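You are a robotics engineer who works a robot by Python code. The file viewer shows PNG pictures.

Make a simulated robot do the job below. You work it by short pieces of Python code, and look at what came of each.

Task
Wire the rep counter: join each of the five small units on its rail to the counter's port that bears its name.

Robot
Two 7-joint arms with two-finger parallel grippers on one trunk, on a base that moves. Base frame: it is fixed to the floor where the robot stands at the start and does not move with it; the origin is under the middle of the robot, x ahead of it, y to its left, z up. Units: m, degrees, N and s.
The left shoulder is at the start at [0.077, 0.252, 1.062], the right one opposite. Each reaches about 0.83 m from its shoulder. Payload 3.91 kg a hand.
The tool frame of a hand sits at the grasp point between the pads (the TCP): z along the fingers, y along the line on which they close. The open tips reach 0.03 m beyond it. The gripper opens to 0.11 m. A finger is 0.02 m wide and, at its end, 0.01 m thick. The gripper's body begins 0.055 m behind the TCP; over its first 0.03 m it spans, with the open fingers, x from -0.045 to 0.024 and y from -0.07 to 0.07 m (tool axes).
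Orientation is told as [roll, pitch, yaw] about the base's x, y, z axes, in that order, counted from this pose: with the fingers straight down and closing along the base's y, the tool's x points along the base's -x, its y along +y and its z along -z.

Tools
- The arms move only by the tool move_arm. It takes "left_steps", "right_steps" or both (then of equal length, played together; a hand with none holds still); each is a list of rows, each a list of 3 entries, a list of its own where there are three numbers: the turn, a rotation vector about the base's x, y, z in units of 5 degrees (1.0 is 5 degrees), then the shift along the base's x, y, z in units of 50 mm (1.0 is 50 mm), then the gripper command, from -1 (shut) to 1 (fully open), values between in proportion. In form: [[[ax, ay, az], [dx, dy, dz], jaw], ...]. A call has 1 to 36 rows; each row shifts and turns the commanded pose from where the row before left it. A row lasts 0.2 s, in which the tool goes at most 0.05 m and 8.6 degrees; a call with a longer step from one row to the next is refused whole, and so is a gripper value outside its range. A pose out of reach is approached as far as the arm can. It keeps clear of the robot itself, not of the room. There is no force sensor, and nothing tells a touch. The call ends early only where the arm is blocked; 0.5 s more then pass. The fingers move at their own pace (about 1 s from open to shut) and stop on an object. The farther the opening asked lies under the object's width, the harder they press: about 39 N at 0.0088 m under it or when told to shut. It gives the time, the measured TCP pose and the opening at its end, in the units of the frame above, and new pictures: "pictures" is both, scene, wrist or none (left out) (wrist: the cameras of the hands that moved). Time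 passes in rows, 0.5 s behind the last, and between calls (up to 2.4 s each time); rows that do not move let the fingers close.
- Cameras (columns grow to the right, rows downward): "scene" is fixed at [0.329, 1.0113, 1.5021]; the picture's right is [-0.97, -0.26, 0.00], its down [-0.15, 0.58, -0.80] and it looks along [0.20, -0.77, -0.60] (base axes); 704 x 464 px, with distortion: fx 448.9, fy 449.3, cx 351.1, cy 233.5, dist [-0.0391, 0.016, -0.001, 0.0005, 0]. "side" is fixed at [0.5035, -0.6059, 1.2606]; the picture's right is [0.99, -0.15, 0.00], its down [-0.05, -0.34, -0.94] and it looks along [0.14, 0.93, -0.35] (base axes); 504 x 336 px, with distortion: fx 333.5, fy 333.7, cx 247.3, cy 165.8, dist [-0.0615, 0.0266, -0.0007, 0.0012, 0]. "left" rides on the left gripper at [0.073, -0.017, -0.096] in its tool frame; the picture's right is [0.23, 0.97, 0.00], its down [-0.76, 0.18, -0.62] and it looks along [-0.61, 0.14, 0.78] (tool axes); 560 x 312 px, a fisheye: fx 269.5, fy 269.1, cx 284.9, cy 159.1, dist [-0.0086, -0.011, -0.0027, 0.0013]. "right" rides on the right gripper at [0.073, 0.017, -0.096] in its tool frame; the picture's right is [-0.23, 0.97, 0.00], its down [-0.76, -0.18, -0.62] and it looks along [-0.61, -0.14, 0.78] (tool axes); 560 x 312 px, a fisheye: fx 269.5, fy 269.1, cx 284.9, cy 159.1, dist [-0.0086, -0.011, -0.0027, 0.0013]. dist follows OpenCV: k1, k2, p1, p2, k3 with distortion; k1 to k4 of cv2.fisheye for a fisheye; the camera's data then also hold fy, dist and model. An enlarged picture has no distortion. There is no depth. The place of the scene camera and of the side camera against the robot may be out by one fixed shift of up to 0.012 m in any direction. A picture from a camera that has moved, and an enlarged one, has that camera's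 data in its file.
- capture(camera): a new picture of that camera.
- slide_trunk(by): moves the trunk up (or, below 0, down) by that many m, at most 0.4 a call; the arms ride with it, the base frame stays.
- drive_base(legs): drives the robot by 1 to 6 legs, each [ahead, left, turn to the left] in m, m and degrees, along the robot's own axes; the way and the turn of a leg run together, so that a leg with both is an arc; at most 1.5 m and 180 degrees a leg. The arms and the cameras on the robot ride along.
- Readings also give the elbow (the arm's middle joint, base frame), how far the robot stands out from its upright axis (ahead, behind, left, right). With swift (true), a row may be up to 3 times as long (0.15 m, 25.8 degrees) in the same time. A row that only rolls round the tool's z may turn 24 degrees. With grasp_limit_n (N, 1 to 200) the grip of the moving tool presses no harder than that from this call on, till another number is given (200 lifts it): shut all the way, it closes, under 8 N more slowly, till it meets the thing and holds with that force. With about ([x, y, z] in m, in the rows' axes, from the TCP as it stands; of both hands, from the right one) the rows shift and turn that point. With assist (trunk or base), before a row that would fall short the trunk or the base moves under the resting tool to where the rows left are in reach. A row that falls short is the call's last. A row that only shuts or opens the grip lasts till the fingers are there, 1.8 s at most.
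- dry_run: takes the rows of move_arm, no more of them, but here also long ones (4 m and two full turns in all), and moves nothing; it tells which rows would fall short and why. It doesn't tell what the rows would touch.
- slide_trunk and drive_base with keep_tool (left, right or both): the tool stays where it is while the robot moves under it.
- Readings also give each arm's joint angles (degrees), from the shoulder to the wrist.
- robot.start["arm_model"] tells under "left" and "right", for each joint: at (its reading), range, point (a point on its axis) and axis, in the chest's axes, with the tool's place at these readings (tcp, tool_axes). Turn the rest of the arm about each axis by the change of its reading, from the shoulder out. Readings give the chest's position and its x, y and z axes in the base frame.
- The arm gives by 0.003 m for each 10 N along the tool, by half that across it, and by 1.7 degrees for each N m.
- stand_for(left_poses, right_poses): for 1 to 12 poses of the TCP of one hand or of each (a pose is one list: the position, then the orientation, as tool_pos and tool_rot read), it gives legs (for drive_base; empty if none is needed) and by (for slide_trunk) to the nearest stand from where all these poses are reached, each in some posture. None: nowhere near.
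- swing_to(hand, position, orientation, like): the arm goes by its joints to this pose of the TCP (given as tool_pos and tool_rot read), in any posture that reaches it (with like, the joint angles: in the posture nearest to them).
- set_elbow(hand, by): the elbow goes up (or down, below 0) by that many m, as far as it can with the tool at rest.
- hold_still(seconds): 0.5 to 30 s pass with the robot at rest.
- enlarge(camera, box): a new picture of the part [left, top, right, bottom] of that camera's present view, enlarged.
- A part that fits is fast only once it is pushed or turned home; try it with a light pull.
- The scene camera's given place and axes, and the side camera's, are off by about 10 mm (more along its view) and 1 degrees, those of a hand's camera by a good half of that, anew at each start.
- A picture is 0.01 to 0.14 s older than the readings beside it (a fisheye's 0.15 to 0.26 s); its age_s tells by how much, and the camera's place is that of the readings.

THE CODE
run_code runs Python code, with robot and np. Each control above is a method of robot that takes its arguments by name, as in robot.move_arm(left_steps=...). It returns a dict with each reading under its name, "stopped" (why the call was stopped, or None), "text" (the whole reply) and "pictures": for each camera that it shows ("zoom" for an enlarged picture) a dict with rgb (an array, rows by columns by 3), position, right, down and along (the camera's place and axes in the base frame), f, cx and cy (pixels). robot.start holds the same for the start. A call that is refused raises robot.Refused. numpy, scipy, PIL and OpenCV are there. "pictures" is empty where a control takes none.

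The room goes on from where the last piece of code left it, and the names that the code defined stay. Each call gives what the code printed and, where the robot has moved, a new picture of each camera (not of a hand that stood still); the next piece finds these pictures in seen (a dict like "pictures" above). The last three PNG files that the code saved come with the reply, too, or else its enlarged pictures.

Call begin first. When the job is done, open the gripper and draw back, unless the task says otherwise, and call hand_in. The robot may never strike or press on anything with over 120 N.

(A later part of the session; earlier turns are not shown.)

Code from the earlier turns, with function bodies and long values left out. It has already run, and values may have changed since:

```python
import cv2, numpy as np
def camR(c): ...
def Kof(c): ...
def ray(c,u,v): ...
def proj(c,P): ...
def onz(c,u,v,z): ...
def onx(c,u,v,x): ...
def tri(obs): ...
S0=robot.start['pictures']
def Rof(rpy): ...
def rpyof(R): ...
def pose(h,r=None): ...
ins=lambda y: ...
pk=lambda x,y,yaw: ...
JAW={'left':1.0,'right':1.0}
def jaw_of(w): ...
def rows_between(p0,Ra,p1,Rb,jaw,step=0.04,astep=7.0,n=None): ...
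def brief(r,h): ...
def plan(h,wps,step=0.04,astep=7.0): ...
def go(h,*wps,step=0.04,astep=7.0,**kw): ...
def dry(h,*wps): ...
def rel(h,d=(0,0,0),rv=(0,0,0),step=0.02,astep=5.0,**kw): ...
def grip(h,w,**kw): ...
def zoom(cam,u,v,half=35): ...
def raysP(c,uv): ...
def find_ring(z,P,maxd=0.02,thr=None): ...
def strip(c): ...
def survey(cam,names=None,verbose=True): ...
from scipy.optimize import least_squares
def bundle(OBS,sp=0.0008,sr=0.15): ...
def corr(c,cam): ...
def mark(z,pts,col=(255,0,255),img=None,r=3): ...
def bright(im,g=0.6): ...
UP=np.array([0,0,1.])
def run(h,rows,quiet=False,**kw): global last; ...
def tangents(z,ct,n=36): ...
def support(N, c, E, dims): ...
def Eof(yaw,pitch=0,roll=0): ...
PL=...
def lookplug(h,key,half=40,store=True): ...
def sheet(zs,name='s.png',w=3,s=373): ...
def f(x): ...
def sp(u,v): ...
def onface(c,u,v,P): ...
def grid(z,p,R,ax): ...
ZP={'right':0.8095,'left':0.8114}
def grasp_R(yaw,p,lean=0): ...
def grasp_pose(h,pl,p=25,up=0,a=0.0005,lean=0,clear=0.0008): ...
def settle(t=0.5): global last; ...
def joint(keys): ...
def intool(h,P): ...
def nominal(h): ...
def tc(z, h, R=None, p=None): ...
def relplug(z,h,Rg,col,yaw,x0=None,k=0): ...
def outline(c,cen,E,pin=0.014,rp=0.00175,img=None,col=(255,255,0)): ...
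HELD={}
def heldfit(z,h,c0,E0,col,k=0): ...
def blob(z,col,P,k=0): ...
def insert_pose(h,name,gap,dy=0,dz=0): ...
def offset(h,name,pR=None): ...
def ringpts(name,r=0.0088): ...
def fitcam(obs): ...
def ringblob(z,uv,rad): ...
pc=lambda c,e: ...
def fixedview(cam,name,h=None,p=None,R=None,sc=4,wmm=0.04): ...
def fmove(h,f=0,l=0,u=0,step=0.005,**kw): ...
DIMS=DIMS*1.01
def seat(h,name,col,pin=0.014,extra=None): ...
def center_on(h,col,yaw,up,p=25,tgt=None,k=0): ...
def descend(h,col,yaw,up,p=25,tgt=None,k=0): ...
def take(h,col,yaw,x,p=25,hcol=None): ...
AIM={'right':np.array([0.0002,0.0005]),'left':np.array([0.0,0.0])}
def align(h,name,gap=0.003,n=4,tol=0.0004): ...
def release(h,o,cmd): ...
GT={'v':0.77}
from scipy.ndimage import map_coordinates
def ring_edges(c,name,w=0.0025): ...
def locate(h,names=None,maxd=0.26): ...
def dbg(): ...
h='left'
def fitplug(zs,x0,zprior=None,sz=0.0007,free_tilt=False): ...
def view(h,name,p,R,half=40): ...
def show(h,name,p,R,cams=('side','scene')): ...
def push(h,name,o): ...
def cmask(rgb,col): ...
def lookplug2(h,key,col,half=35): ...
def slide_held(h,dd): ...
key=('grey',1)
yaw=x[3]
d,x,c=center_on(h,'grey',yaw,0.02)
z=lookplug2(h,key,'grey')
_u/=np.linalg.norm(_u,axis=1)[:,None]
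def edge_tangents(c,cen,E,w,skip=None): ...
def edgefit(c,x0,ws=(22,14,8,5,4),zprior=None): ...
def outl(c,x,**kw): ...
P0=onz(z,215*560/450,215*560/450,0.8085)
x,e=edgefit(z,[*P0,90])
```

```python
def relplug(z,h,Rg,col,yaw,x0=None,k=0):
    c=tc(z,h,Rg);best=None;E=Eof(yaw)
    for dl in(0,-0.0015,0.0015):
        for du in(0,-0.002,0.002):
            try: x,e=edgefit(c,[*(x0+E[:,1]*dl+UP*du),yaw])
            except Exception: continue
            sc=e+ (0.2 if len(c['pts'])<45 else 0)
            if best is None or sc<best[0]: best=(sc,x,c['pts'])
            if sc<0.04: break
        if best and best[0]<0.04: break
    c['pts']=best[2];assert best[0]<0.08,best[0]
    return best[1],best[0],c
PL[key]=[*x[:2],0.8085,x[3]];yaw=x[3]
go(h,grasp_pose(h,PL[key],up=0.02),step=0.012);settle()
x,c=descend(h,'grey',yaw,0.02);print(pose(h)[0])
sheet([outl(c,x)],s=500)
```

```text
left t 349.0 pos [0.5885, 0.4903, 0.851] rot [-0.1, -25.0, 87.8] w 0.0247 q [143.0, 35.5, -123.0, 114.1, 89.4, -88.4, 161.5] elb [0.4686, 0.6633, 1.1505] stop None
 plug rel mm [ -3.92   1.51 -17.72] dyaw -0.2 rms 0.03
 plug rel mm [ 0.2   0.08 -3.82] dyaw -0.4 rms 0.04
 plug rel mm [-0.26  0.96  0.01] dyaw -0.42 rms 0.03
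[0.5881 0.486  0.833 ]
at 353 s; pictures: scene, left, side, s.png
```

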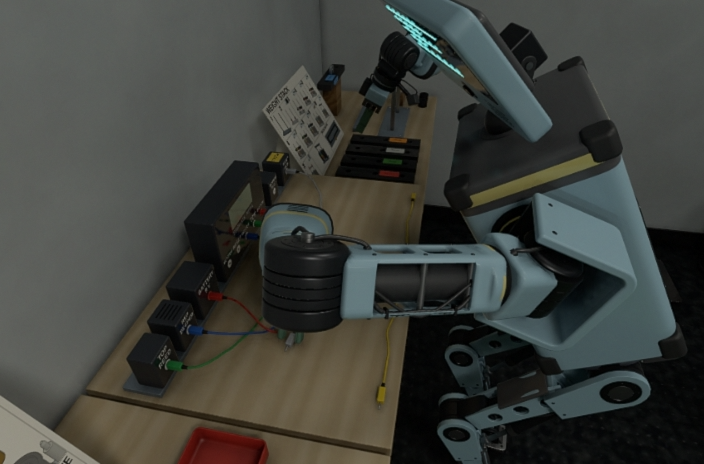

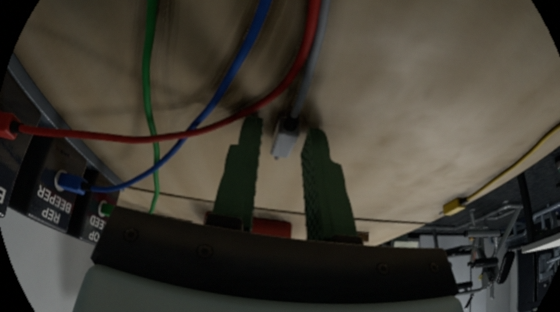

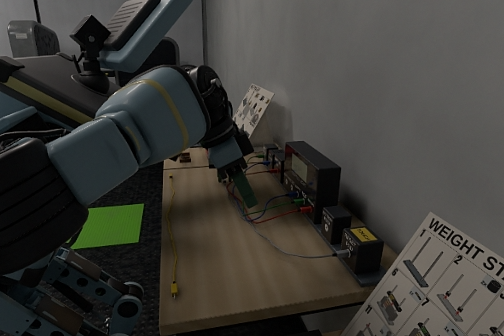

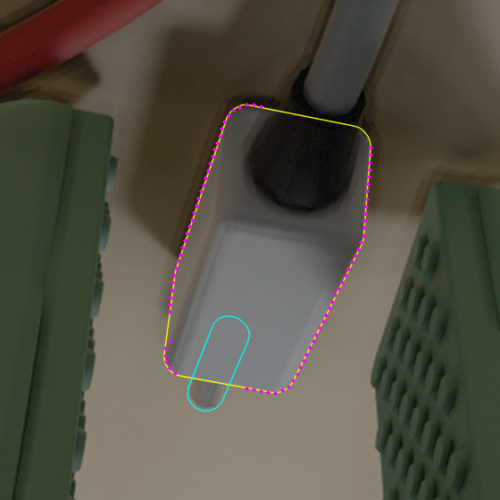

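```python
z,c2,E2,i1,i2=take(h,'grey',yaw,x)
go(h,[0.59,0.47,0.92,0,-25,70],[0.64,0.39,0.93,0,-25,25],[0.70,0.318,0.915,0,-25,3.6],step=0.02,astep=6);settle()
z=zoom(h,284,140,35)
sheet([i1,outline(tc(z,h),HELD[h]['c'],HELD[h]['E'])],s=450)
```

```text
left t 353.2 pos [0.588, 0.486, 0.8332] rot [-0.1, -24.9, 87.9] w 0.0109 q [140.6, 34.5, -123.4, 113.5, 87.8, -87.3, 162.9] elb [0.4767, 0.6632, 1.1418] stop None
left t 354.8 pos [0.5875, 0.4848, 0.8747] rot [0.0, -24.9, 87.9] w 0.0109 q [146.3, 35.4, -121.9, 114.7, 92.6, -90.1, 160.9] elb [0.4609, 0.6648, 1.1603] stop None
held shift mm [ 0.664  -0.4049  0.6656] pitch -6.64 n 19 rms 0.091
[-0.0003 -0.0002  0.0275]
left t 359.1 pos [0.6993, 0.32, 0.9155] rot [0.3, -24.8, 3.6] w 0.0109 q [143.2, 21.2, -111.9, 99.7, 81.7, -69.4, 83.9] elb [0.4998, 0.5868, 1.1673] stop None
at 360 s; pictures: scene, left, side, s.png
```

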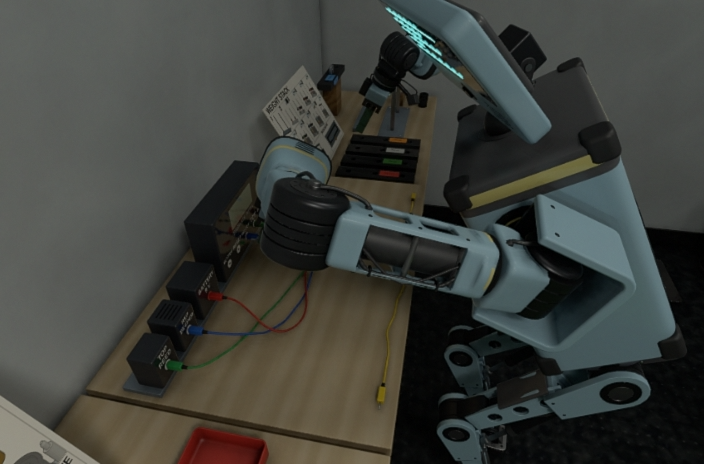

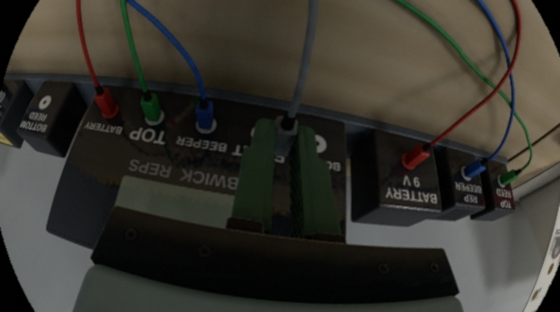

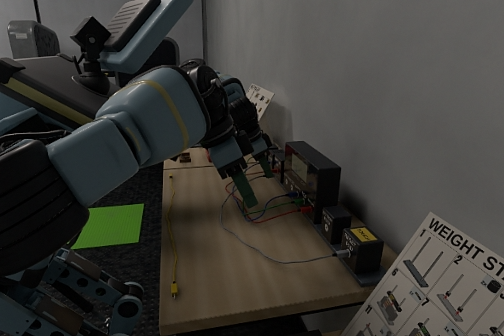

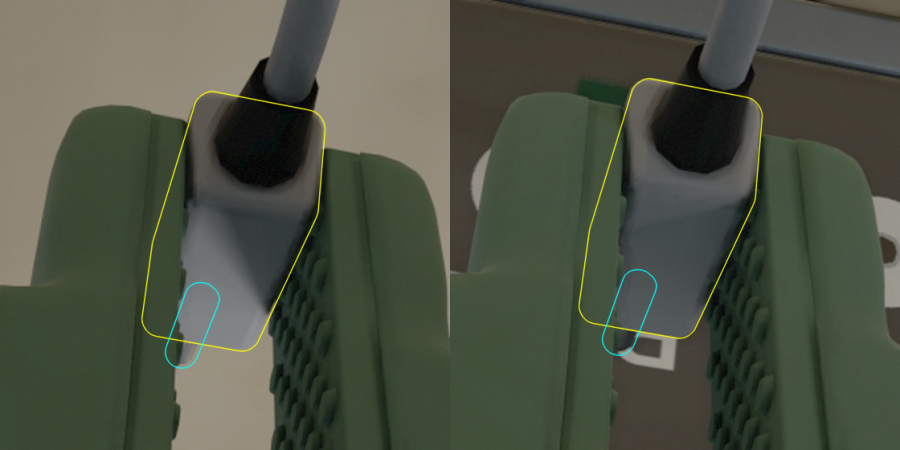

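```python
AIM['left']=np.array([0,0.0003])
go(h,insert_pose(h,'pRESET',0.014,dz=0.035),insert_pose(h,'pRESET',0.012),step=0.015);settle()
o,p,R=align(h,'pRESET',n=5,tol=0.00045);z=show(h,'pRESET',p,R)
```

```text
left t 361.2 pos [0.7292, 0.3107, 0.8682] rot [0.0, -25.4, 3.6] w 0.0109 q [137.2, 17.6, -113.9, 91.6, 77.9, -65.1, 82.1] elb [0.5143, 0.5699, 1.1361] stop None
 rings {'pBATT': 44, 'pTOP': 25, 'pBEEP': 45, 'pRESET': 30, 'pBOTTOM': 57} corr mm [-0.5 -0.2 -0.1] dr 0.08 mad 0.01
 tip-socket mm (fwd,left,up) [-11.12  -0.62  -1.7 ] axis yaw,pitch [0.06 0.33]
 rings {'pBATT': 47, 'pTOP': 24, 'pBEEP': 44, 'pRESET': 23, 'pBOTTOM': 72, 'uBATT': 40} corr mm [ 0.8 -0.9 -0.9] dr 0.1 mad 0.03
 tip-socket mm (fwd,left,up) [-2.9  -0.03 -0.25] axis yaw,pitch [0.13 0.3 ]
 rings {'pBATT': 46, 'pTOP': 25, 'pBEEP': 46, 'pRESET': 21, 'pBOTTOM': 72, 'uBATT': 43} corr mm [-0.7  0.  -0.5] dr 0.1 mad 0.03
 tip-socket mm (fwd,left,up) [-2.86  0.07  0.87] axis yaw,pitch [0.17 0.32]
 rings {'pBATT': 46, 'pTOP': 24, 'pBEEP': 45, 'pRESET': 23, 'pBOTTOM': 72, 'uBATT': 41} corr mm [-0.7 -0.  -0.5] dr 0.1 mad 0.03
 tip-socket mm (fwd,left,up) [-2.88  0.05  0.76] axis yaw,pitch [0.17 0.3 ]
 rings {'pBATT': 46, 'pTOP': 26, 'pBEEP': 45, 'pRESET': 23, 'pBOTTOM': 72, 'uBATT': 38} corr mm [-0.6 -0.  -0.5] dr 0.1 mad 0.03
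 tip-socket mm (fwd,left,up) [-2.89  0.02  0.77] axis yaw,pitch [0.17 0.3 ]
at 365 s; pictures: scene, left, side, s.png
```

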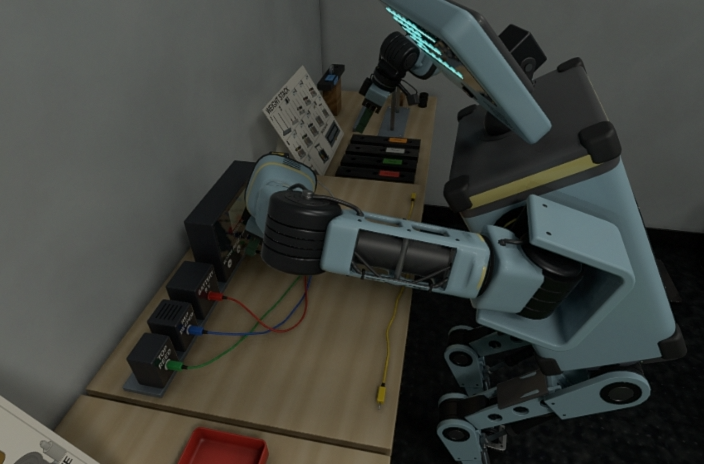

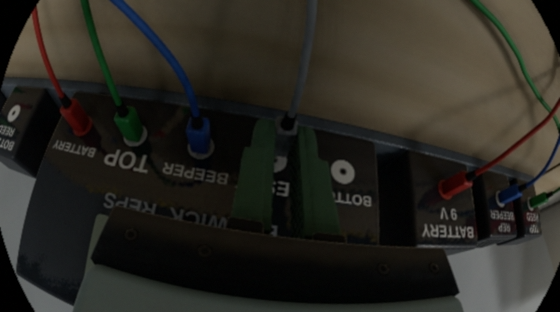

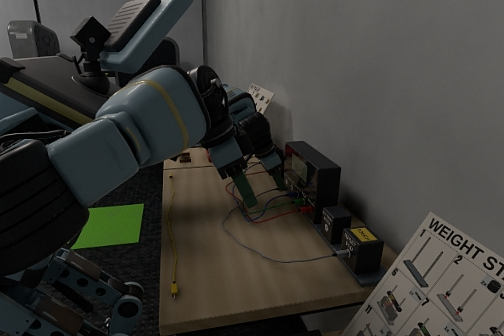

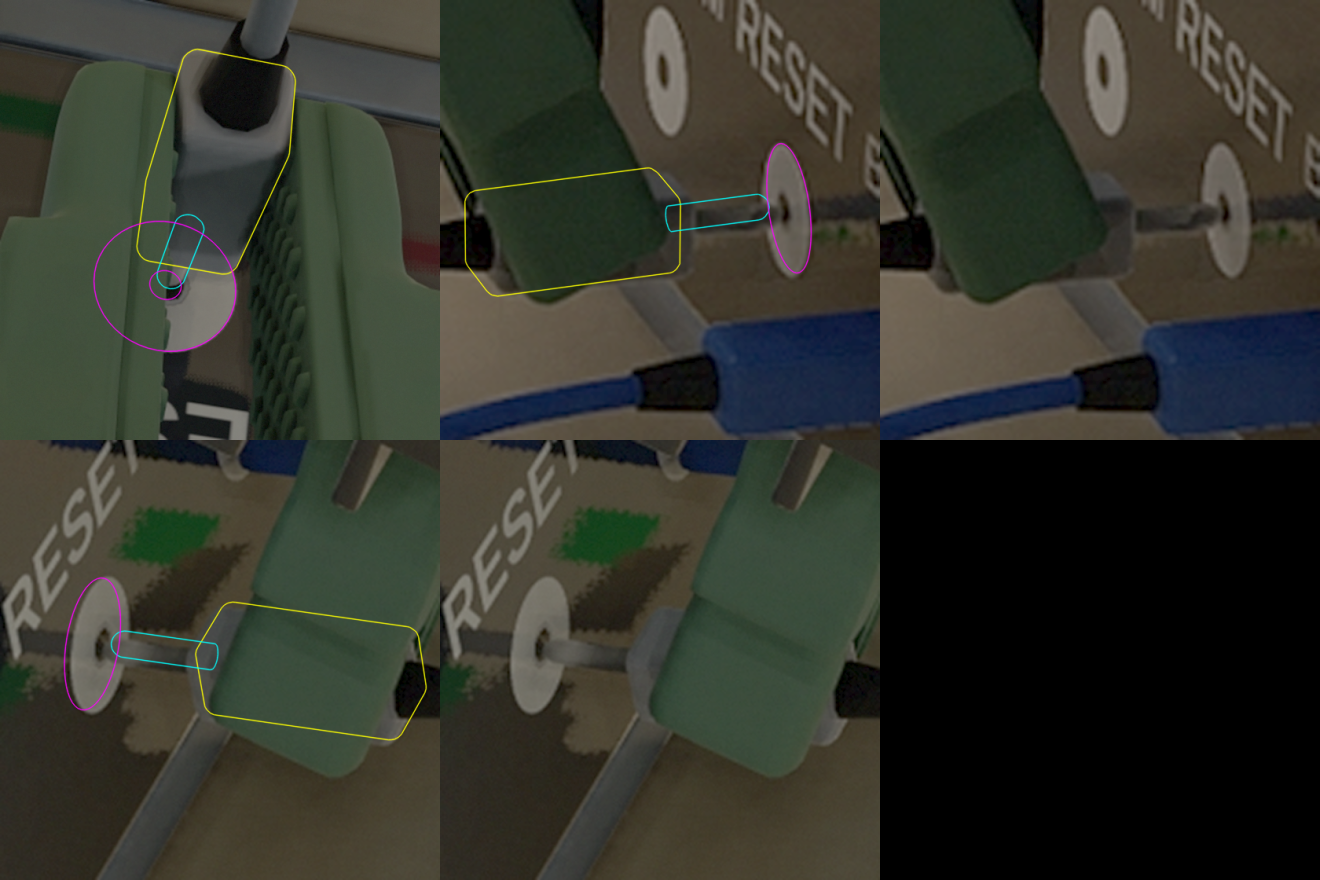

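```python
slide_held(h,0.002);AIM['left']=np.array([0,0.0])
o,p,R=offset(h,'pRESET')
if np.abs(o[1:]).max()<0.0006: o,p,R,cmd=push(h,'pRESET',o)
z=show(h,'pRESET',p,R,cams=('side',))
```

```text
rings {'pBATT': 46, 'pTOP': 25, 'pBEEP': 45, 'pRESET': 23, 'pBOTTOM': 72, 'uBATT': 46} corr mm [-0.6 -0.  -0.5] dr 0.1 mad 0.03
 tip-socket mm (fwd,left,up) [-1.2   0.26 -0.26] axis yaw,pitch [0.16 0.3 ]
 rings {'pBATT': 49, 'pTOP': 25, 'pBEEP': 46, 'pRESET': 21, 'pBOTTOM': 72, 'uBATT': 44} corr mm [-0.2 -1.4 -0.3] dr 0.1 mad 0.03
 tip-socket mm (fwd,left,up) [2.48 0.23 0.33] axis yaw,pitch [0.06 0.5 ]
 rings {'pBATT': 49, 'pTOP': 25, 'pBEEP': 45, 'pRESET': 16, 'pBOTTOM': 72, 'uBATT': 40} corr mm [-0.1 -0.5 -1.1] dr 0.1 mad 0.04
 tip-socket mm (fwd,left,up) [5.82 0.18 0.3 ] axis yaw,pitch [0.15 0.41]
  cmd 7.5
 rings {'pBATT': 45, 'pTOP': 25, 'pBEEP': 45, 'pRESET': 15, 'pBOTTOM': 72, 'uBATT': 45} corr mm [-0.4 -1.  -0.1] dr 0.1 mad 0.03
 tip-socket mm (fwd,left,up) [7.82 0.21 0.35] axis yaw,pitch [0.14 0.07]
  cmd 11.5
 rings {'pBATT': 42, 'pTOP': 26, 'pBEEP': 44, 'pBOTTOM': 72, 'uBATT': 43} corr mm [ 0.8 -0.7 -0.1] dr 0.1 mad 0.04
 tip-socket mm (fwd,left,up) [8.77 0.18 0.33] axis yaw,pitch [ 0.11 -0.06]
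  cmd 14.0
 rings {'pBATT': 41, 'pTOP': 25, 'pBEEP': 45, 'pBOTTOM': 72, 'uBATT': 47} corr mm [-1.  -0.4 -0.7] dr 0.1 mad 0.03
 tip-socket mm (fwd,left,up) [11.94  0.21  0.32] axis yaw,pitch [ 0.07 -0.01]
  cmd 16.5
 rings {'pBATT': 44, 'pTOP': 26, 'pBEEP': 47, 'pBOTTOM': 72, 'uBATT': 41} corr mm [-0.2 -0.2 -0.6] dr 0.1 mad 0.03
 tip-socket mm (fwd,left,up) [13.21  0.21  0.29] axis yaw,pitch [ 0.52 -0.36]
  cmd 19.0
 rings {'pBATT': 48, 'pTOP': 25, 'pBEEP': 45, 'pBOTTOM': 72, 'uBATT': 47} corr mm [-0.5 -0.7 -0.7] dr 0.1 mad 0.04
 tip-socket mm (fwd,left,up) [13.23  0.23  0.28] axis yaw,pitch [ 0.49 -0.5 ]
  cmd 21.5
at 373 s; pictures: scene, left, side, s.png
```

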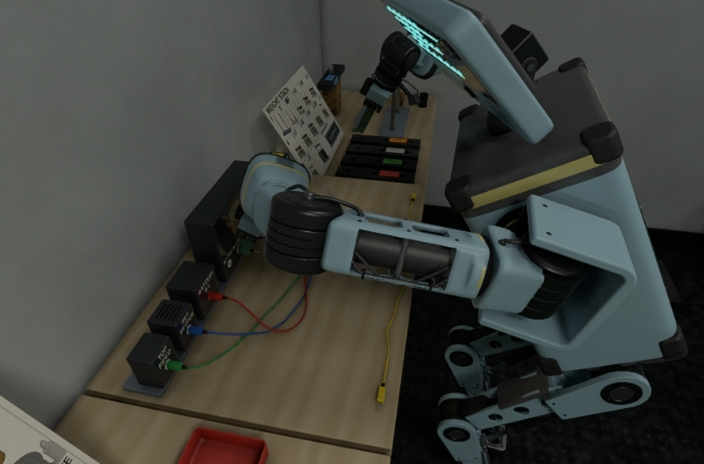

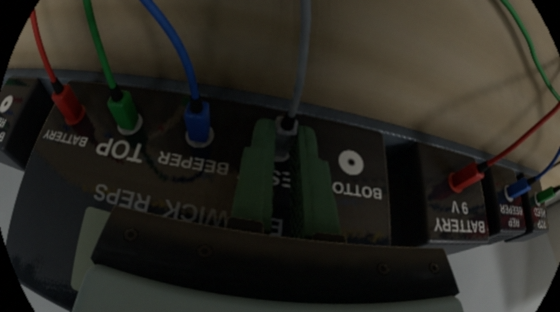

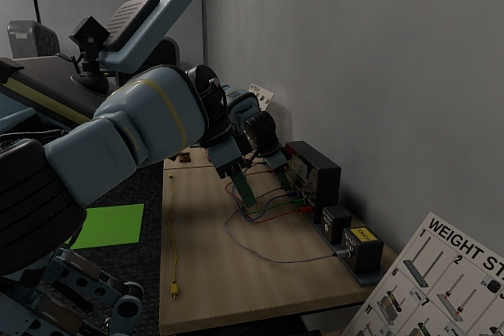

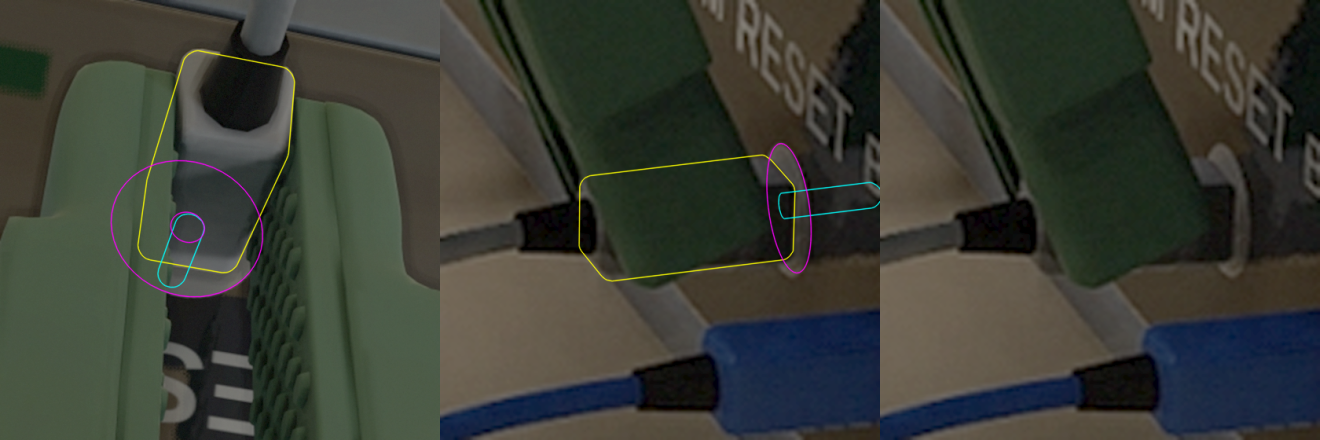

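```python
release(h,o,cmd)
_,d1=fixedview('side','pRESET',wmm=0.035);_,d2=fixedview('scene','pRESET',wmm=0.035)
go(h,[0.69,0.33,0.97,0,-25,3.6],[0.58,0.50,1.0,0,-25,20])
c=corr(S0['scene'],'scene');print(onz(c,381,394,0.8085),onz(c,414,197,0.8085));c=corr(S0['side'],'side');print(onz(c,172,176,0.8085),onz(c,175,290,0.8085))
key=('yellow',1);PL[key]=[0.397,0.575,0.8085,93.6]
dry(h,[0.48,0.56,0.97,0,-25,60],grasp_pose(h,PL[key],up=0.06),grasp_pose(h,PL[key]))
sheet([d1,d2],s=400)
```

```text
left t 375.7 pos [0.7547, 0.3124, 0.8708] rot [0.1, -25.2, 4.0] w 0.0278 q [135.5, 16.2, -112.6, 85.1, 79.1, -65.3, 77.4] elb [0.5191, 0.5577, 1.1248] stop None
left t 377.3 pos [0.7464, 0.3126, 0.9221] rot [0.1, -25.2, 4.0] w 0.0278 q [139.3, 17.4, -109.9, 87.0, 82.6, -69.1, 76.1] elb [0.5119, 0.5664, 1.1531] stop None
left t 379.8 pos [0.5785, 0.501, 0.9991] rot [-0.1, -25.0, 19.6] w 0.0278 q [151.7, 57.0, -102.3, 130.2, 85.4, -90.0, 90.9] elb [0.3771, 0.7576, 1.1644] stop None
[0.3921 0.5676 0.8085] [ 0.4323 -0.0636  0.8085]
[0.3943 0.6025 0.8085] [ 0.4333 -0.0426  0.8085]
left hand would fall short: row 6, 7, 8, 9, 10, 11 (row 6: joint 4 at its end (1 is at the shoulder); short by 0.03 m and 8.0 degrees; the last pose is in reach with the trunk moved by 0.1 m; with assist the robot looks for a place from which the rows are in reach)
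at 380 s; pictures: scene, left, side, s.png
```

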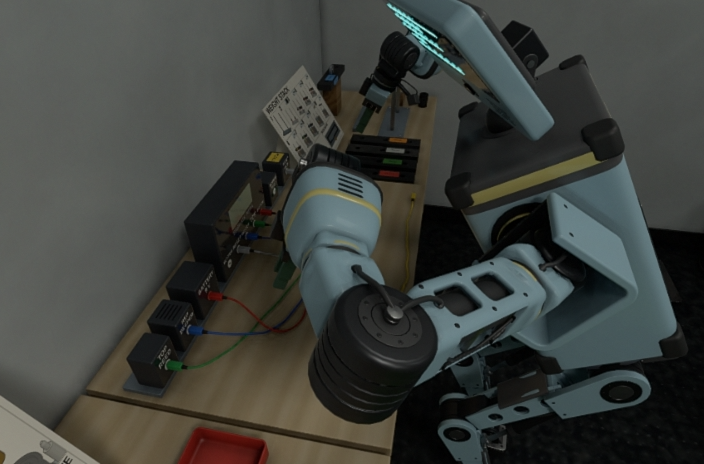

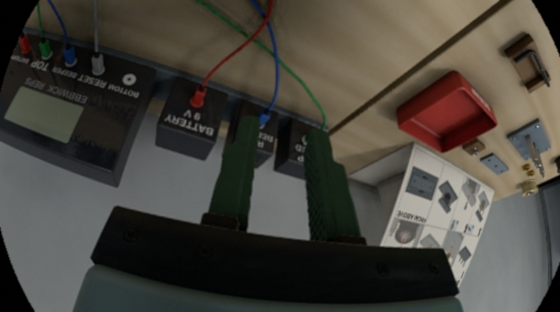

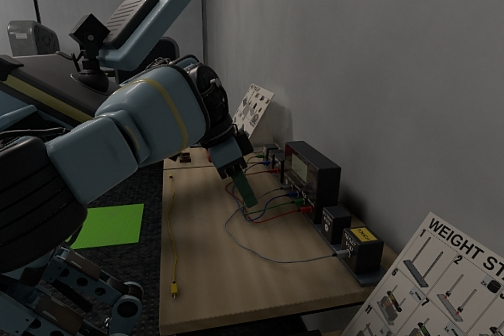

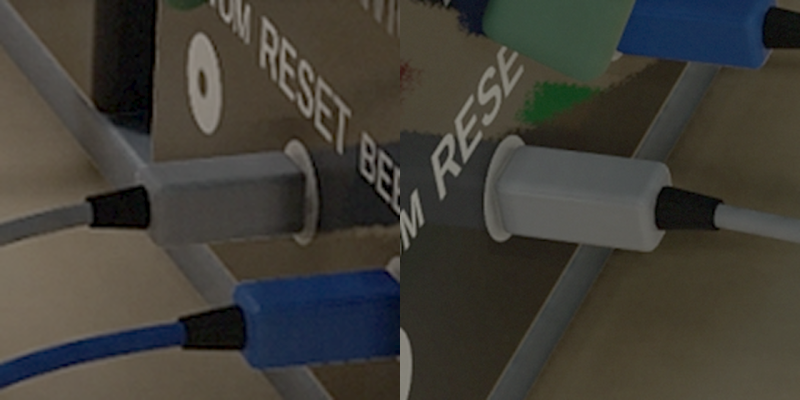

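```python
c=corr(seen['scene'],'scene')
print(proj(c,[[-0.4,0.0,0],[-0.4,0.24,0],[-0.4,0.5,0],[-0.4,0.24,0.5]]),onz(c,672,290,0))
z=robot.enlarge(camera='scene',box=[480,200,704,464])['pictures']['zoom']
z2=robot.enlarge(camera='side',box=[0,100,200,336])['pictures']['zoom']
sheet([bright(z['rgb'],0.45),bright(z2['rgb'],0.45)],s=600)
```

```text
[[624.4748 435.0748]
 [639.6977 506.9288]
 [662.2302 610.0858]
 [724.9245 423.2611]] [-0.7685 -0.8373  0.    ]
at 380 s; pictures: s.png
```

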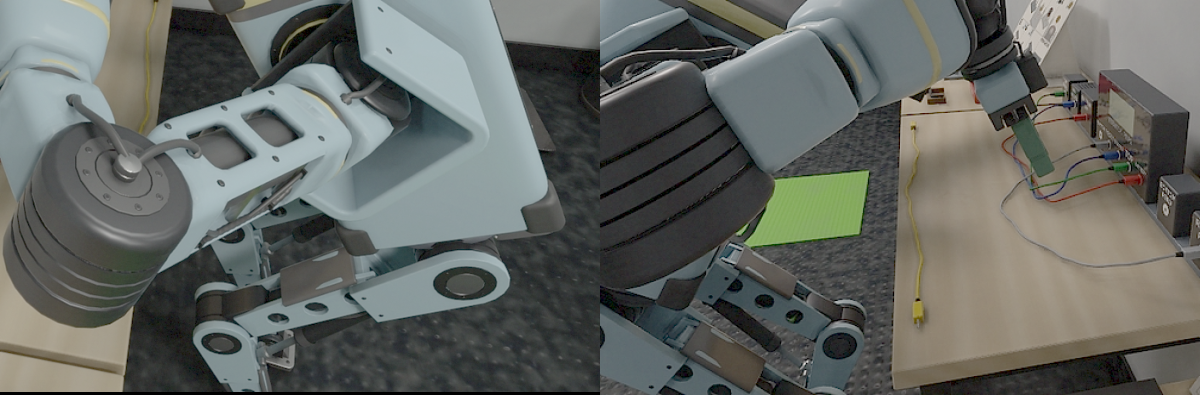

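```python
last=robot.drive_base(legs=[[-0.17,0,0]]);print(last['text'])
PL[key]=[0.395,0.582,0.8085,93.6]
dry(h,[0.42,0.54,0.97,0,-25,60],grasp_pose(h,PL[key],up=0.06),grasp_pose(h,PL[key]))
```

```text
time: 381.6
left_tool_pos: [0.4089, 0.5005, 1.0002]
left_tool_rot: [0.0, -25.0, 19.6]
left_width: 0.0278
left_joint angles: [151.7, 56.8, -102.4, 130.0, 85.4, -90.0, 90.9]
left_elbow: [0.2083, 0.756, 1.1651]
right_tool_pos: [0.4069, -0.0612, 1.0214]
right_tool_rot: [0.0, -25.0, 0.4]
right_width: 0.0276
right_joint angles: [149.6, 69.4, -95.3, 129.5, 89.0, -87.2, 59.8]
right_elbow: [0.1589, -0.3142, 1.1276]
trunk travel left (down, up): [-0.33, 0.185]
robot x, y, heading: [-0.0501, 0.2409, 0.3]
stands out: [0.487, 0.311, 0.583, 0.62]
chest position: [0.0102, 0.24, 1.0772]
chest axes: [[0.8485, 0.0024, -0.5292], [-0.0028, 1.0, 0.0], [0.5292, 0.0015, 0.8485]]
every row is in reach
at 382 s; pictures: scene, right, left, side
```

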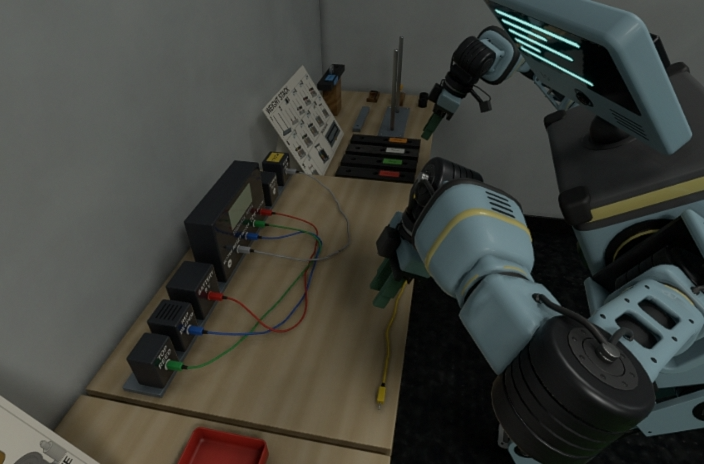

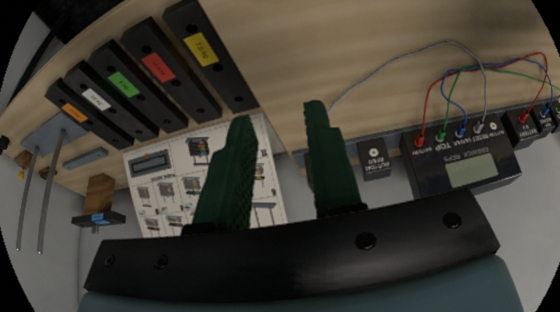

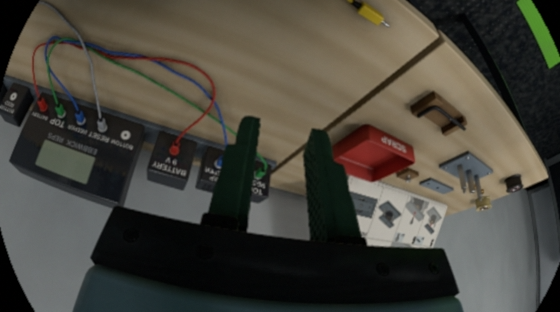

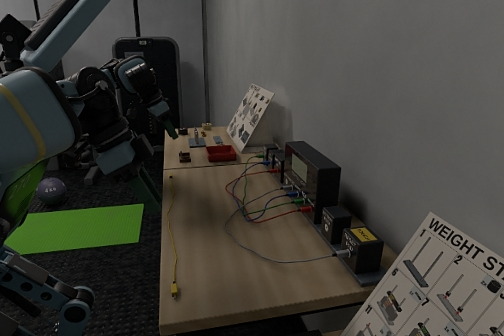

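```python
go(h,[0.42,0.54,0.97,0,-25,60],grasp_pose(h,PL[key],up=0.05));settle()
z=lookplug2(h,key,'yellow',40);x,e=fitplug([z],PL[key],ZP[h]);print(x,e)
x2,e2=edgefit(z,x,ws=(10,6,4));print(x2,e2)
sheet([z,outl(z,x2)],s=480)
```

```text
left t 384.2 pos [0.3961, 0.5727, 0.8813] rot [0.1, -24.8, 93.5] w 0.0278 q [138.2, 54.1, -112.5, 119.5, 84.1, -100.4, 156.6] elb [0.2339, 0.7456, 1.1188] stop None
[ 0.3931  0.5715  0.8084 93.7472  0.0015 -0.0039] 0.40921846811452384
[ 0.393   0.5718  0.808  93.8288  0.      0.    ] 0.026562409931714378
at 385 s; pictures: scene, left, side, s.png
```

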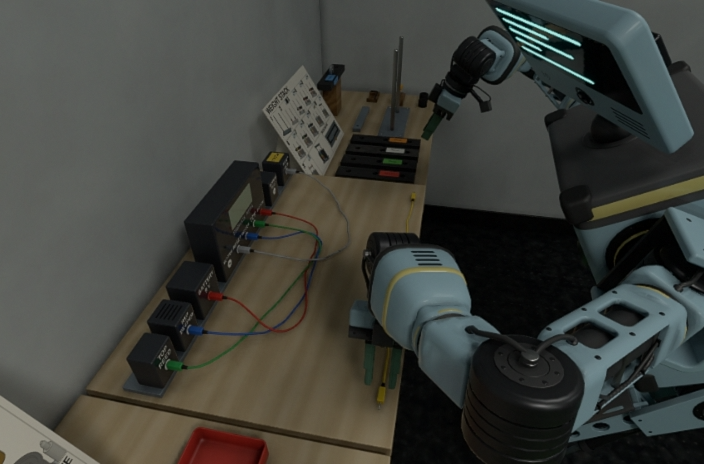

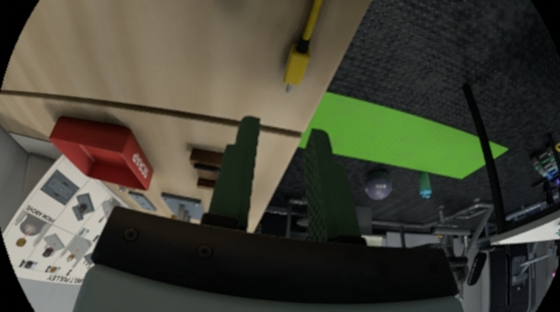

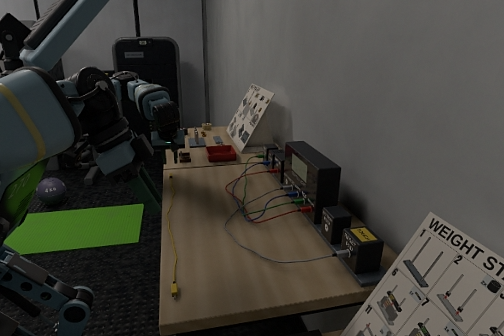

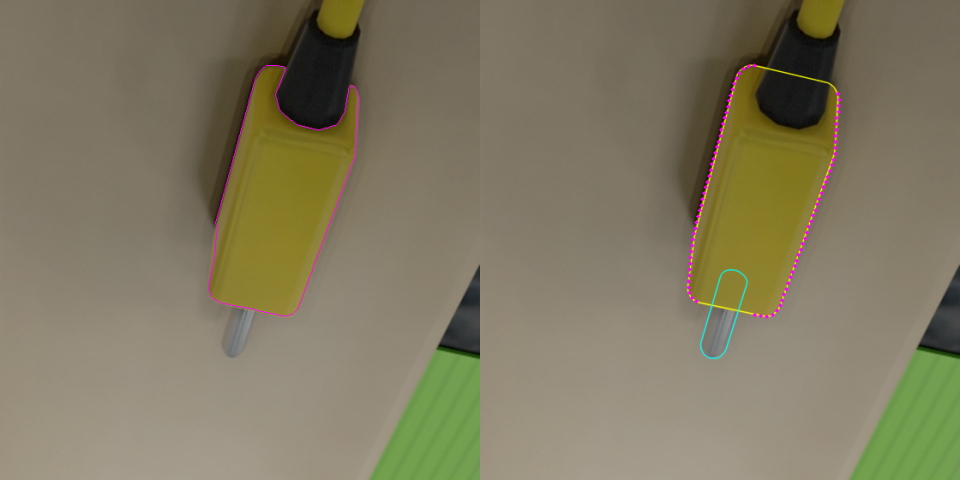

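```python
PL[key]=[*x2[:2],0.8082,x2[3]];yaw=x2[3]
go(h,grasp_pose(h,PL[key],up=0.02),step=0.012);settle()
x,c=descend(h,'yellow',yaw,0.02);print(pose(h)[0])
i0=outl(c,x)
z,c2,E2,i1,i2=take(h,'yellow',yaw,x);print(HELD[h]['c'])
h='right';key=('yellow',-1);PL[key]=[0.433,-0.052,0.8076,-86.4];JAW[h]=jaw_of(0.028)
r=dry(h,[0.43,-0.04,0.97,0,-25,-50],grasp_pose(h,PL[key],up=0.05),grasp_pose(h,PL[key]))
if 'every row' in r['text']:
    go(h,[0.43,-0.04,0.97,0,-25,-50],grasp_pose(h,PL[key],up=0.05));settle()
    z=lookplug2(h,key,'yellow',40);x,e=fitplug([z],PL[key],ZP[h]);print(x,e)
    x2,e2=edgefit(z,x,ws=(10,6,4));print(x2,e2)
sheet([i0,i1,i2,outl(z,x2)],w=4,s=380)
```

```text
left t 385.6 pos [0.3942, 0.5599, 0.8519] rot [0.3, -24.9, 93.4] w 0.0278 q [135.7, 52.1, -113.0, 119.6, 82.5, -98.7, 159.6] elb [0.2492, 0.7377, 1.1033] stop None
 plug rel mm [ -1.8   -0.74 -18.46] dyaw 0.15 rms 0.03
 plug rel mm [ 0.54 -0.28 -4.24] dyaw -0.02 rms 0.03
 plug rel mm [1.59 0.62 0.52] dyaw -0.01 rms 0.03
[0.3948 0.5569 0.8319]
left t 390.0 pos [0.395, 0.5569, 0.832] rot [0.0, -24.9, 94.0] w 0.0108 q [133.1, 51.2, -113.5, 118.6, 80.6, -97.1, 160.8] elb [0.2538, 0.7364, 1.0921] stop None
left t 391.7 pos [0.3939, 0.5586, 0.8717] rot [0.3, -24.8, 94.0] w 0.0108 q [135.8, 52.2, -111.2, 119.4, 83.9, -100.5, 159.4] elb [0.2482, 0.7371, 1.1103] stop None
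held shift mm [-0.1216  0.0695  0.3043] pitch 0.53 n 52 rms 0.078
[-0.003   0.0003  0.0275]
[-0.0029  0.0002  0.0272]
every row is in reach
right t 395.5 pos [0.4327, -0.0397, 0.8848] rot [-0.1, -25.0, -86.4] w 0.0276 q [135.8, 44.6, -107.8, 113.1, 84.6, -101.2, 153.0] elb [0.278, -0.2241, 1.1106] stop None
[  0.4339  -0.0535   0.808  -85.3039   0.0007   0.0073] 0.6238099549791859
[  0.4338  -0.0541   0.8074 -85.4024   0.       0.    ] 0.0335545278039584
at 396 s; pictures: scene, right, left, side, s.png
```

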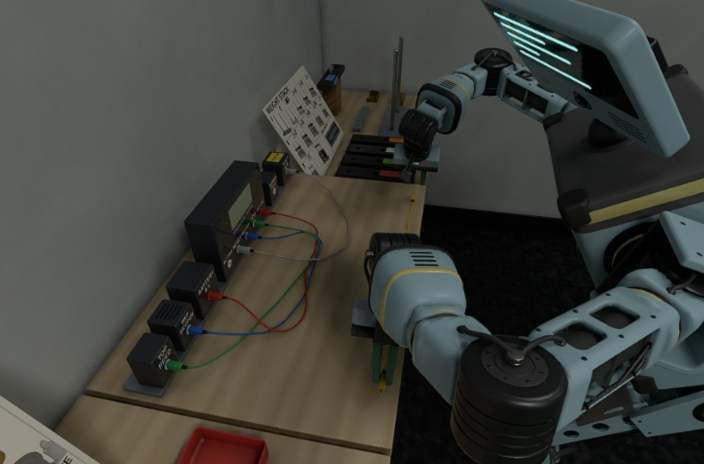

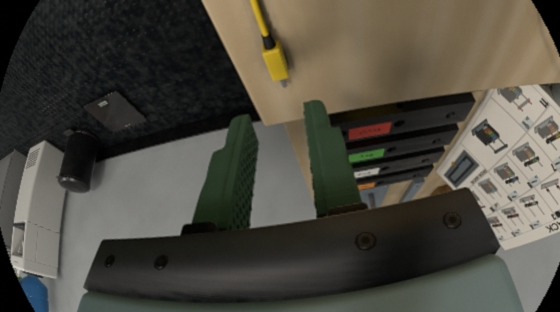

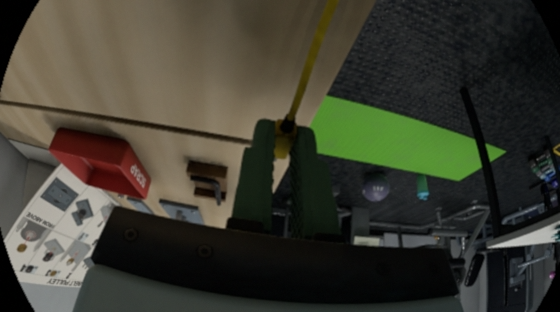

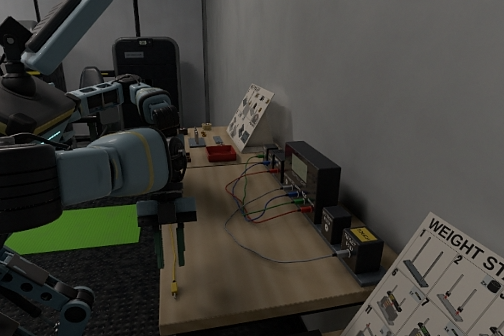

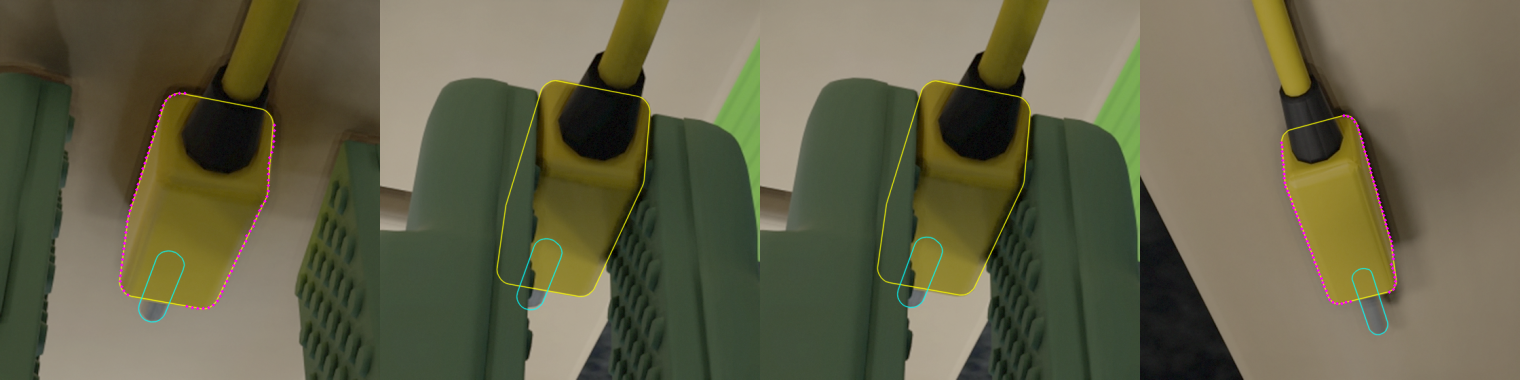

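```python
PL[key]=[*x2[:2],0.8076,x2[3]];yaw=x2[3]
go(h,grasp_pose(h,PL[key],up=0.02),step=0.012);settle()
x,c=descend(h,'yellow',yaw,0.02);print(pose(h)[0])
i0=outl(c,x)
grip(h,0.0)
rel('left',(0.015,-0.03,0),step=0.015)
z,c2,E2,i1,i2=take(h,'yellow',yaw,x);print(HELD[h]['c'])
sheet([i0,i1,i2],s=420)
```

```text
right t 397.1 pos [0.4331, -0.0432, 0.8506] rot [0.2, -24.9, -85.7] w 0.0276 q [132.1, 44.9, -109.2, 113.2, 80.3, -98.3, 153.2] elb [0.2826, -0.226, 1.0947] stop None
 plug rel mm [ -1.68   0.89 -18.9 ] dyaw 0.73 rms 0.04
 plug rel mm [ 0.19 -0.56 -3.41] dyaw 0.6 rms 0.03
 plug rel mm [-0.43 -0.63 -0.78] dyaw 0.71 rms 0.04
[ 0.4336 -0.0411  0.8335]
right t 401.3 pos [0.4336, -0.041, 0.8336] rot [0.2, -25.0, -85.6] w 0.0111 q [129.9, 44.2, -109.7, 112.3, 78.4, -97.0, 153.8] elb [0.2857, -0.222, 1.0854] stop None
left t 402.3 pos [0.4106, 0.5298, 0.8713] rot [0.2, -24.9, 94.0] w 0.0109 q [135.1, 46.4, -109.1, 115.6, 86.1, -101.2, 161.3] elb [0.2702, 0.7133, 1.1085] stop None
right t 402.6 pos [0.4336, -0.041, 0.8336] rot [0.1, -24.9, -85.7] w 0.0111 q [129.9, 44.2, -109.7, 112.3, 78.4, -97.0, 153.8] elb [0.2857, -0.222, 1.0854] stop None
right t 404.4 pos [0.4341, -0.0425, 0.8736] rot [0.1, -24.8, -85.6] w 0.0111 q [132.1, 45.0, -106.6, 113.1, 81.5, -100.8, 152.5] elb [0.2811, -0.2245, 1.1071] stop None
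held shift mm [-0.0289  0.1478 -0.0329] pitch 0.87 n 54 rms 0.058
[-0.0005 -0.0009  0.0288]
[-0.0005 -0.001   0.0288]
at 405 s; pictures: scene, right, left, side, s.png
```

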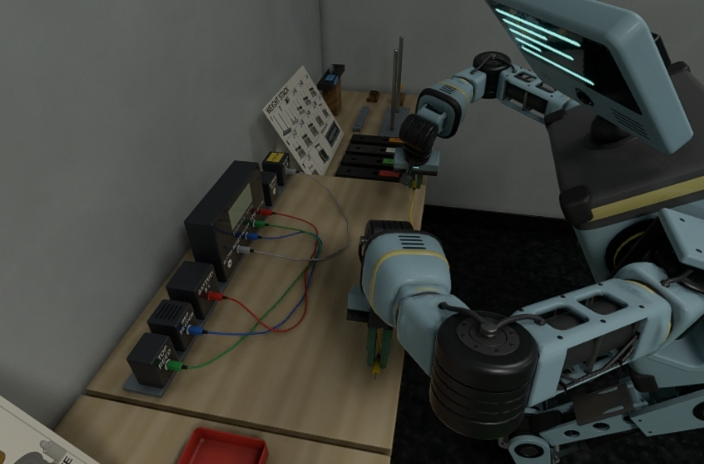

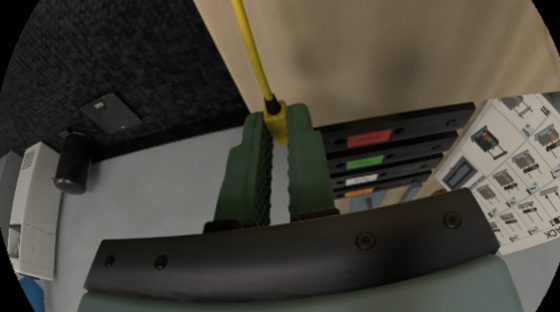

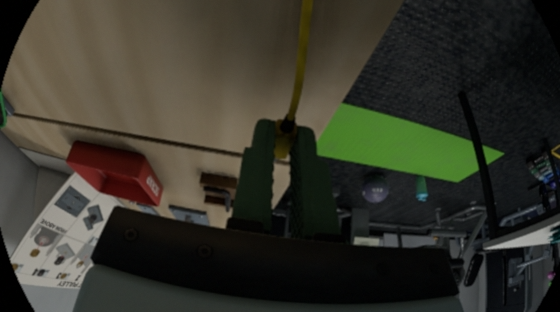

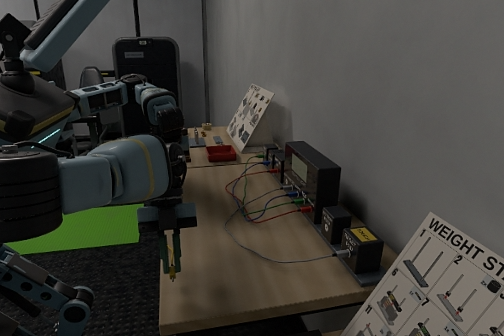

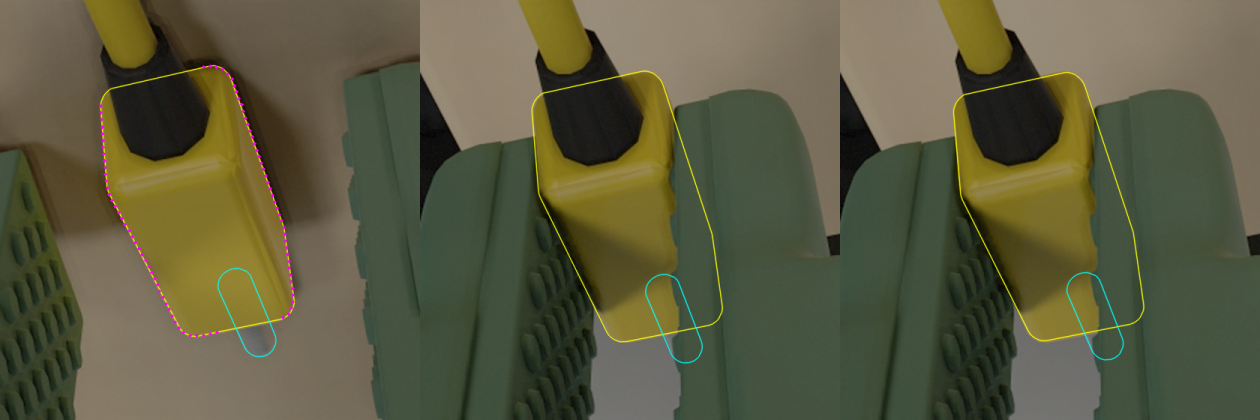

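```python
def both(wl,wr,step=0.02,astep=6):
    global last
    (pl,Rl),(pr,Rr)=pose('left'),pose('right');L=[];Rr_=[]
    for a,b in zip(wl,wr):
        n=max(len(rows_between(pl,Rl,a[:3],Rof(a[3:]),0,step,astep)),len(rows_between(pr,Rr,b[:3],Rof(b[3:]),0,step,astep)))
        L+=rows_between(pl,Rl,a[:3],Rof(a[3:]),JAW['left'],n=n);Rr_+=rows_between(pr,Rr,b[:3],Rof(b[3:]),JAW['right'],n=n)
        pl,Rl,pr,Rr=np.array(a[:3]),Rof(a[3:]),np.array(b[:3]),Rof(b[3:])
    r=robot.dry_run(left_steps=L,right_steps=Rr_);print(r['text'])
    assert 'every row' in r['text']
    last=robot.move_arm(left_steps=L,right_steps=Rr_);brief(last,'left');brief(last,'right')
both([[0.47,0.47,0.95,0,-25,65],[0.52,0.39,1.01,0,-25,3.6]],[[0.48,0.01,0.95,0,-25,-58],[0.53,0.04,1.01,0,-25,3.6]])
```

```text
every row is in reach
left t 408.7 pos [0.5195, 0.388, 1.0116] rot [-0.6, -25.2, 3.8] w 0.0109 q [143.1, 34.8, -95.2, 103.6, 84.2, -84.2, 72.4] elb [0.2988, 0.6561, 1.1579] stop None
right t 408.7 pos [0.5294, 0.0421, 1.0105] rot [0.1, -25.1, 3.7] w 0.0111 q [141.3, 43.4, -93.5, 104.3, 84.6, -82.3, 58.1] elb [0.2765, -0.2168, 1.142] stop None
at 409 s; pictures: scene, right, left, side
```

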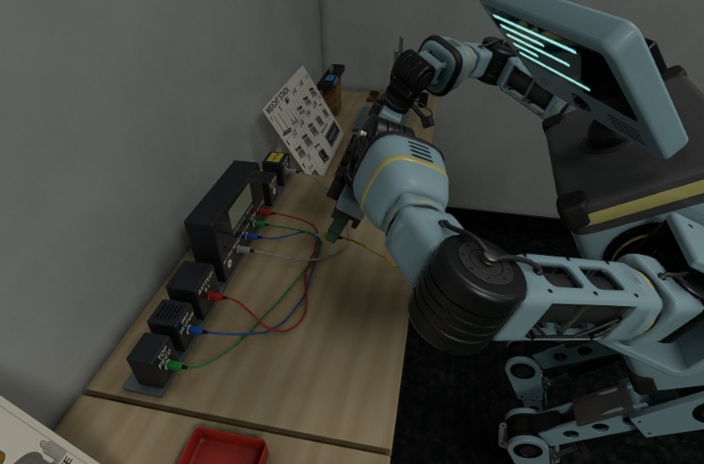

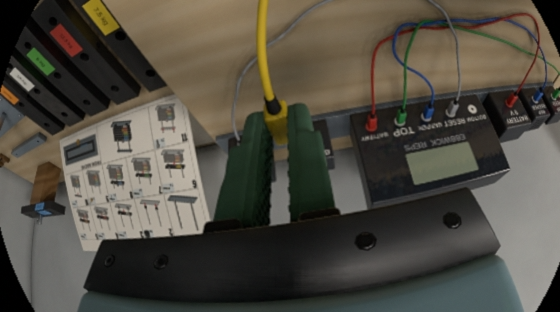

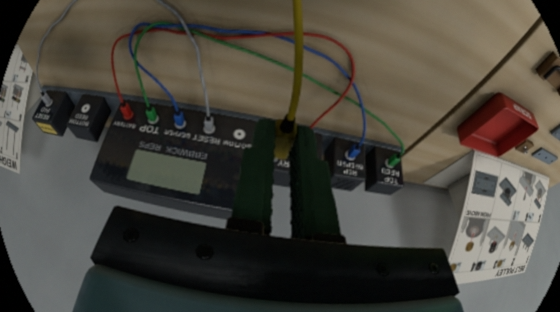

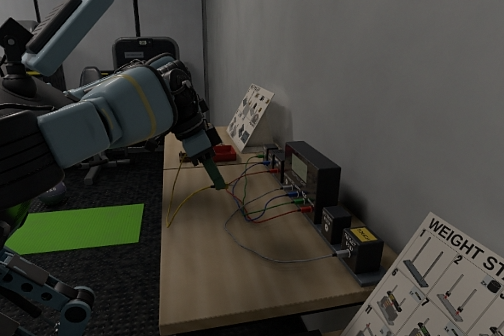

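```python
last=robot.drive_base(legs=[[0.17,0,0]]);print(last['robot x, y, heading'],last['stopped']);brief(last,'left');brief(last,'right')
both([insert_pose('left','pBOTTOM',0.025,dz=0.05)],[insert_pose('right','uBOTTOM',0.04,dz=0.07)])
h='left';slide_held(h,0.001)
go(h,insert_pose(h,'pBOTTOM',0.012),step=0.015);settle()
o,p,R=align(h,'pBOTTOM',gap=0.004,n=5,tol=0.00045);z=show(h,'pBOTTOM',p,R)
```

```text
[0.1209, 0.2405, 0.3] None
left t 410.6 pos [0.6917, 0.389, 1.011] rot [0.0, -25.2, 3.6] w 0.0109 q [143.2, 34.6, -95.3, 103.6, 84.1, -84.6, 72.6] elb [0.4707, 0.6583, 1.1593] stop None
right t 410.6 pos [0.7013, 0.0421, 1.0082] rot [0.1, -25.1, 3.7] w 0.0111 q [141.3, 43.4, -93.6, 104.3, 84.5, -82.3, 58.3] elb [0.4536, -0.2155, 1.1461] stop None
every row is in reach
left t 412.3 pos [0.7121, 0.3605, 0.919] rot [0.0, -25.2, 3.6] w 0.0109 q [134.8, 29.6, -100.6, 101.1, 75.0, -77.2, 77.5] elb [0.4954, 0.6313, 1.1209] stop None
right t 412.3 pos [0.7195, 0.0615, 0.9434] rot [0.1, -25.1, 3.7] w 0.0111 q [134.7, 40.2, -96.9, 102.9, 77.6, -76.4, 61.5] elb [0.4717, -0.202, 1.1118] stop None
left t 413.6 pos [0.7257, 0.362, 0.8708] rot [-0.1, -24.7, 3.7] w 0.0109 q [129.5, 28.5, -102.2, 97.8, 70.7, -73.7, 77.1] elb [0.5038, 0.6293, 1.0933] stop None
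 rings {'pTOP': 18, 'pBEEP': 43, 'pRESET': 41, 'pBOTTOM': 25, 'uBATT': 41} corr mm [-0.6 -0.4  0.4] dr 0.09 mad 0.02
 tip-socket mm (fwd,left,up) [-10.78   0.51   1.08] axis yaw,pitch [ 0.14 -0.23]
 rings {'pBATT': 40, 'pTOP': 18, 'pBEEP': 42, 'pRESET': 32, 'pBOTTOM': 23, 'uBATT': 41} corr mm [ 0.  -0.9  0.2] dr 0.08 mad 0.02
 tip-socket mm (fwd,left,up) [-3.37 -0.27 -0.6 ] axis yaw,pitch [ 0.17 -0.25]
 rings {'pBATT': 38, 'pTOP': 18, 'pBEEP': 41, 'pRESET': 26, 'pBOTTOM': 21, 'uBATT': 41} corr mm [-0.7 -0.6 -1.6] dr 0.08 mad 0.02
 tip-socket mm (fwd,left,up) [-3.35 -0.13  0.43] axis yaw,pitch [ 0.17 -0.17]
at 416 s; pictures: scene, right, left, side, s.png
```

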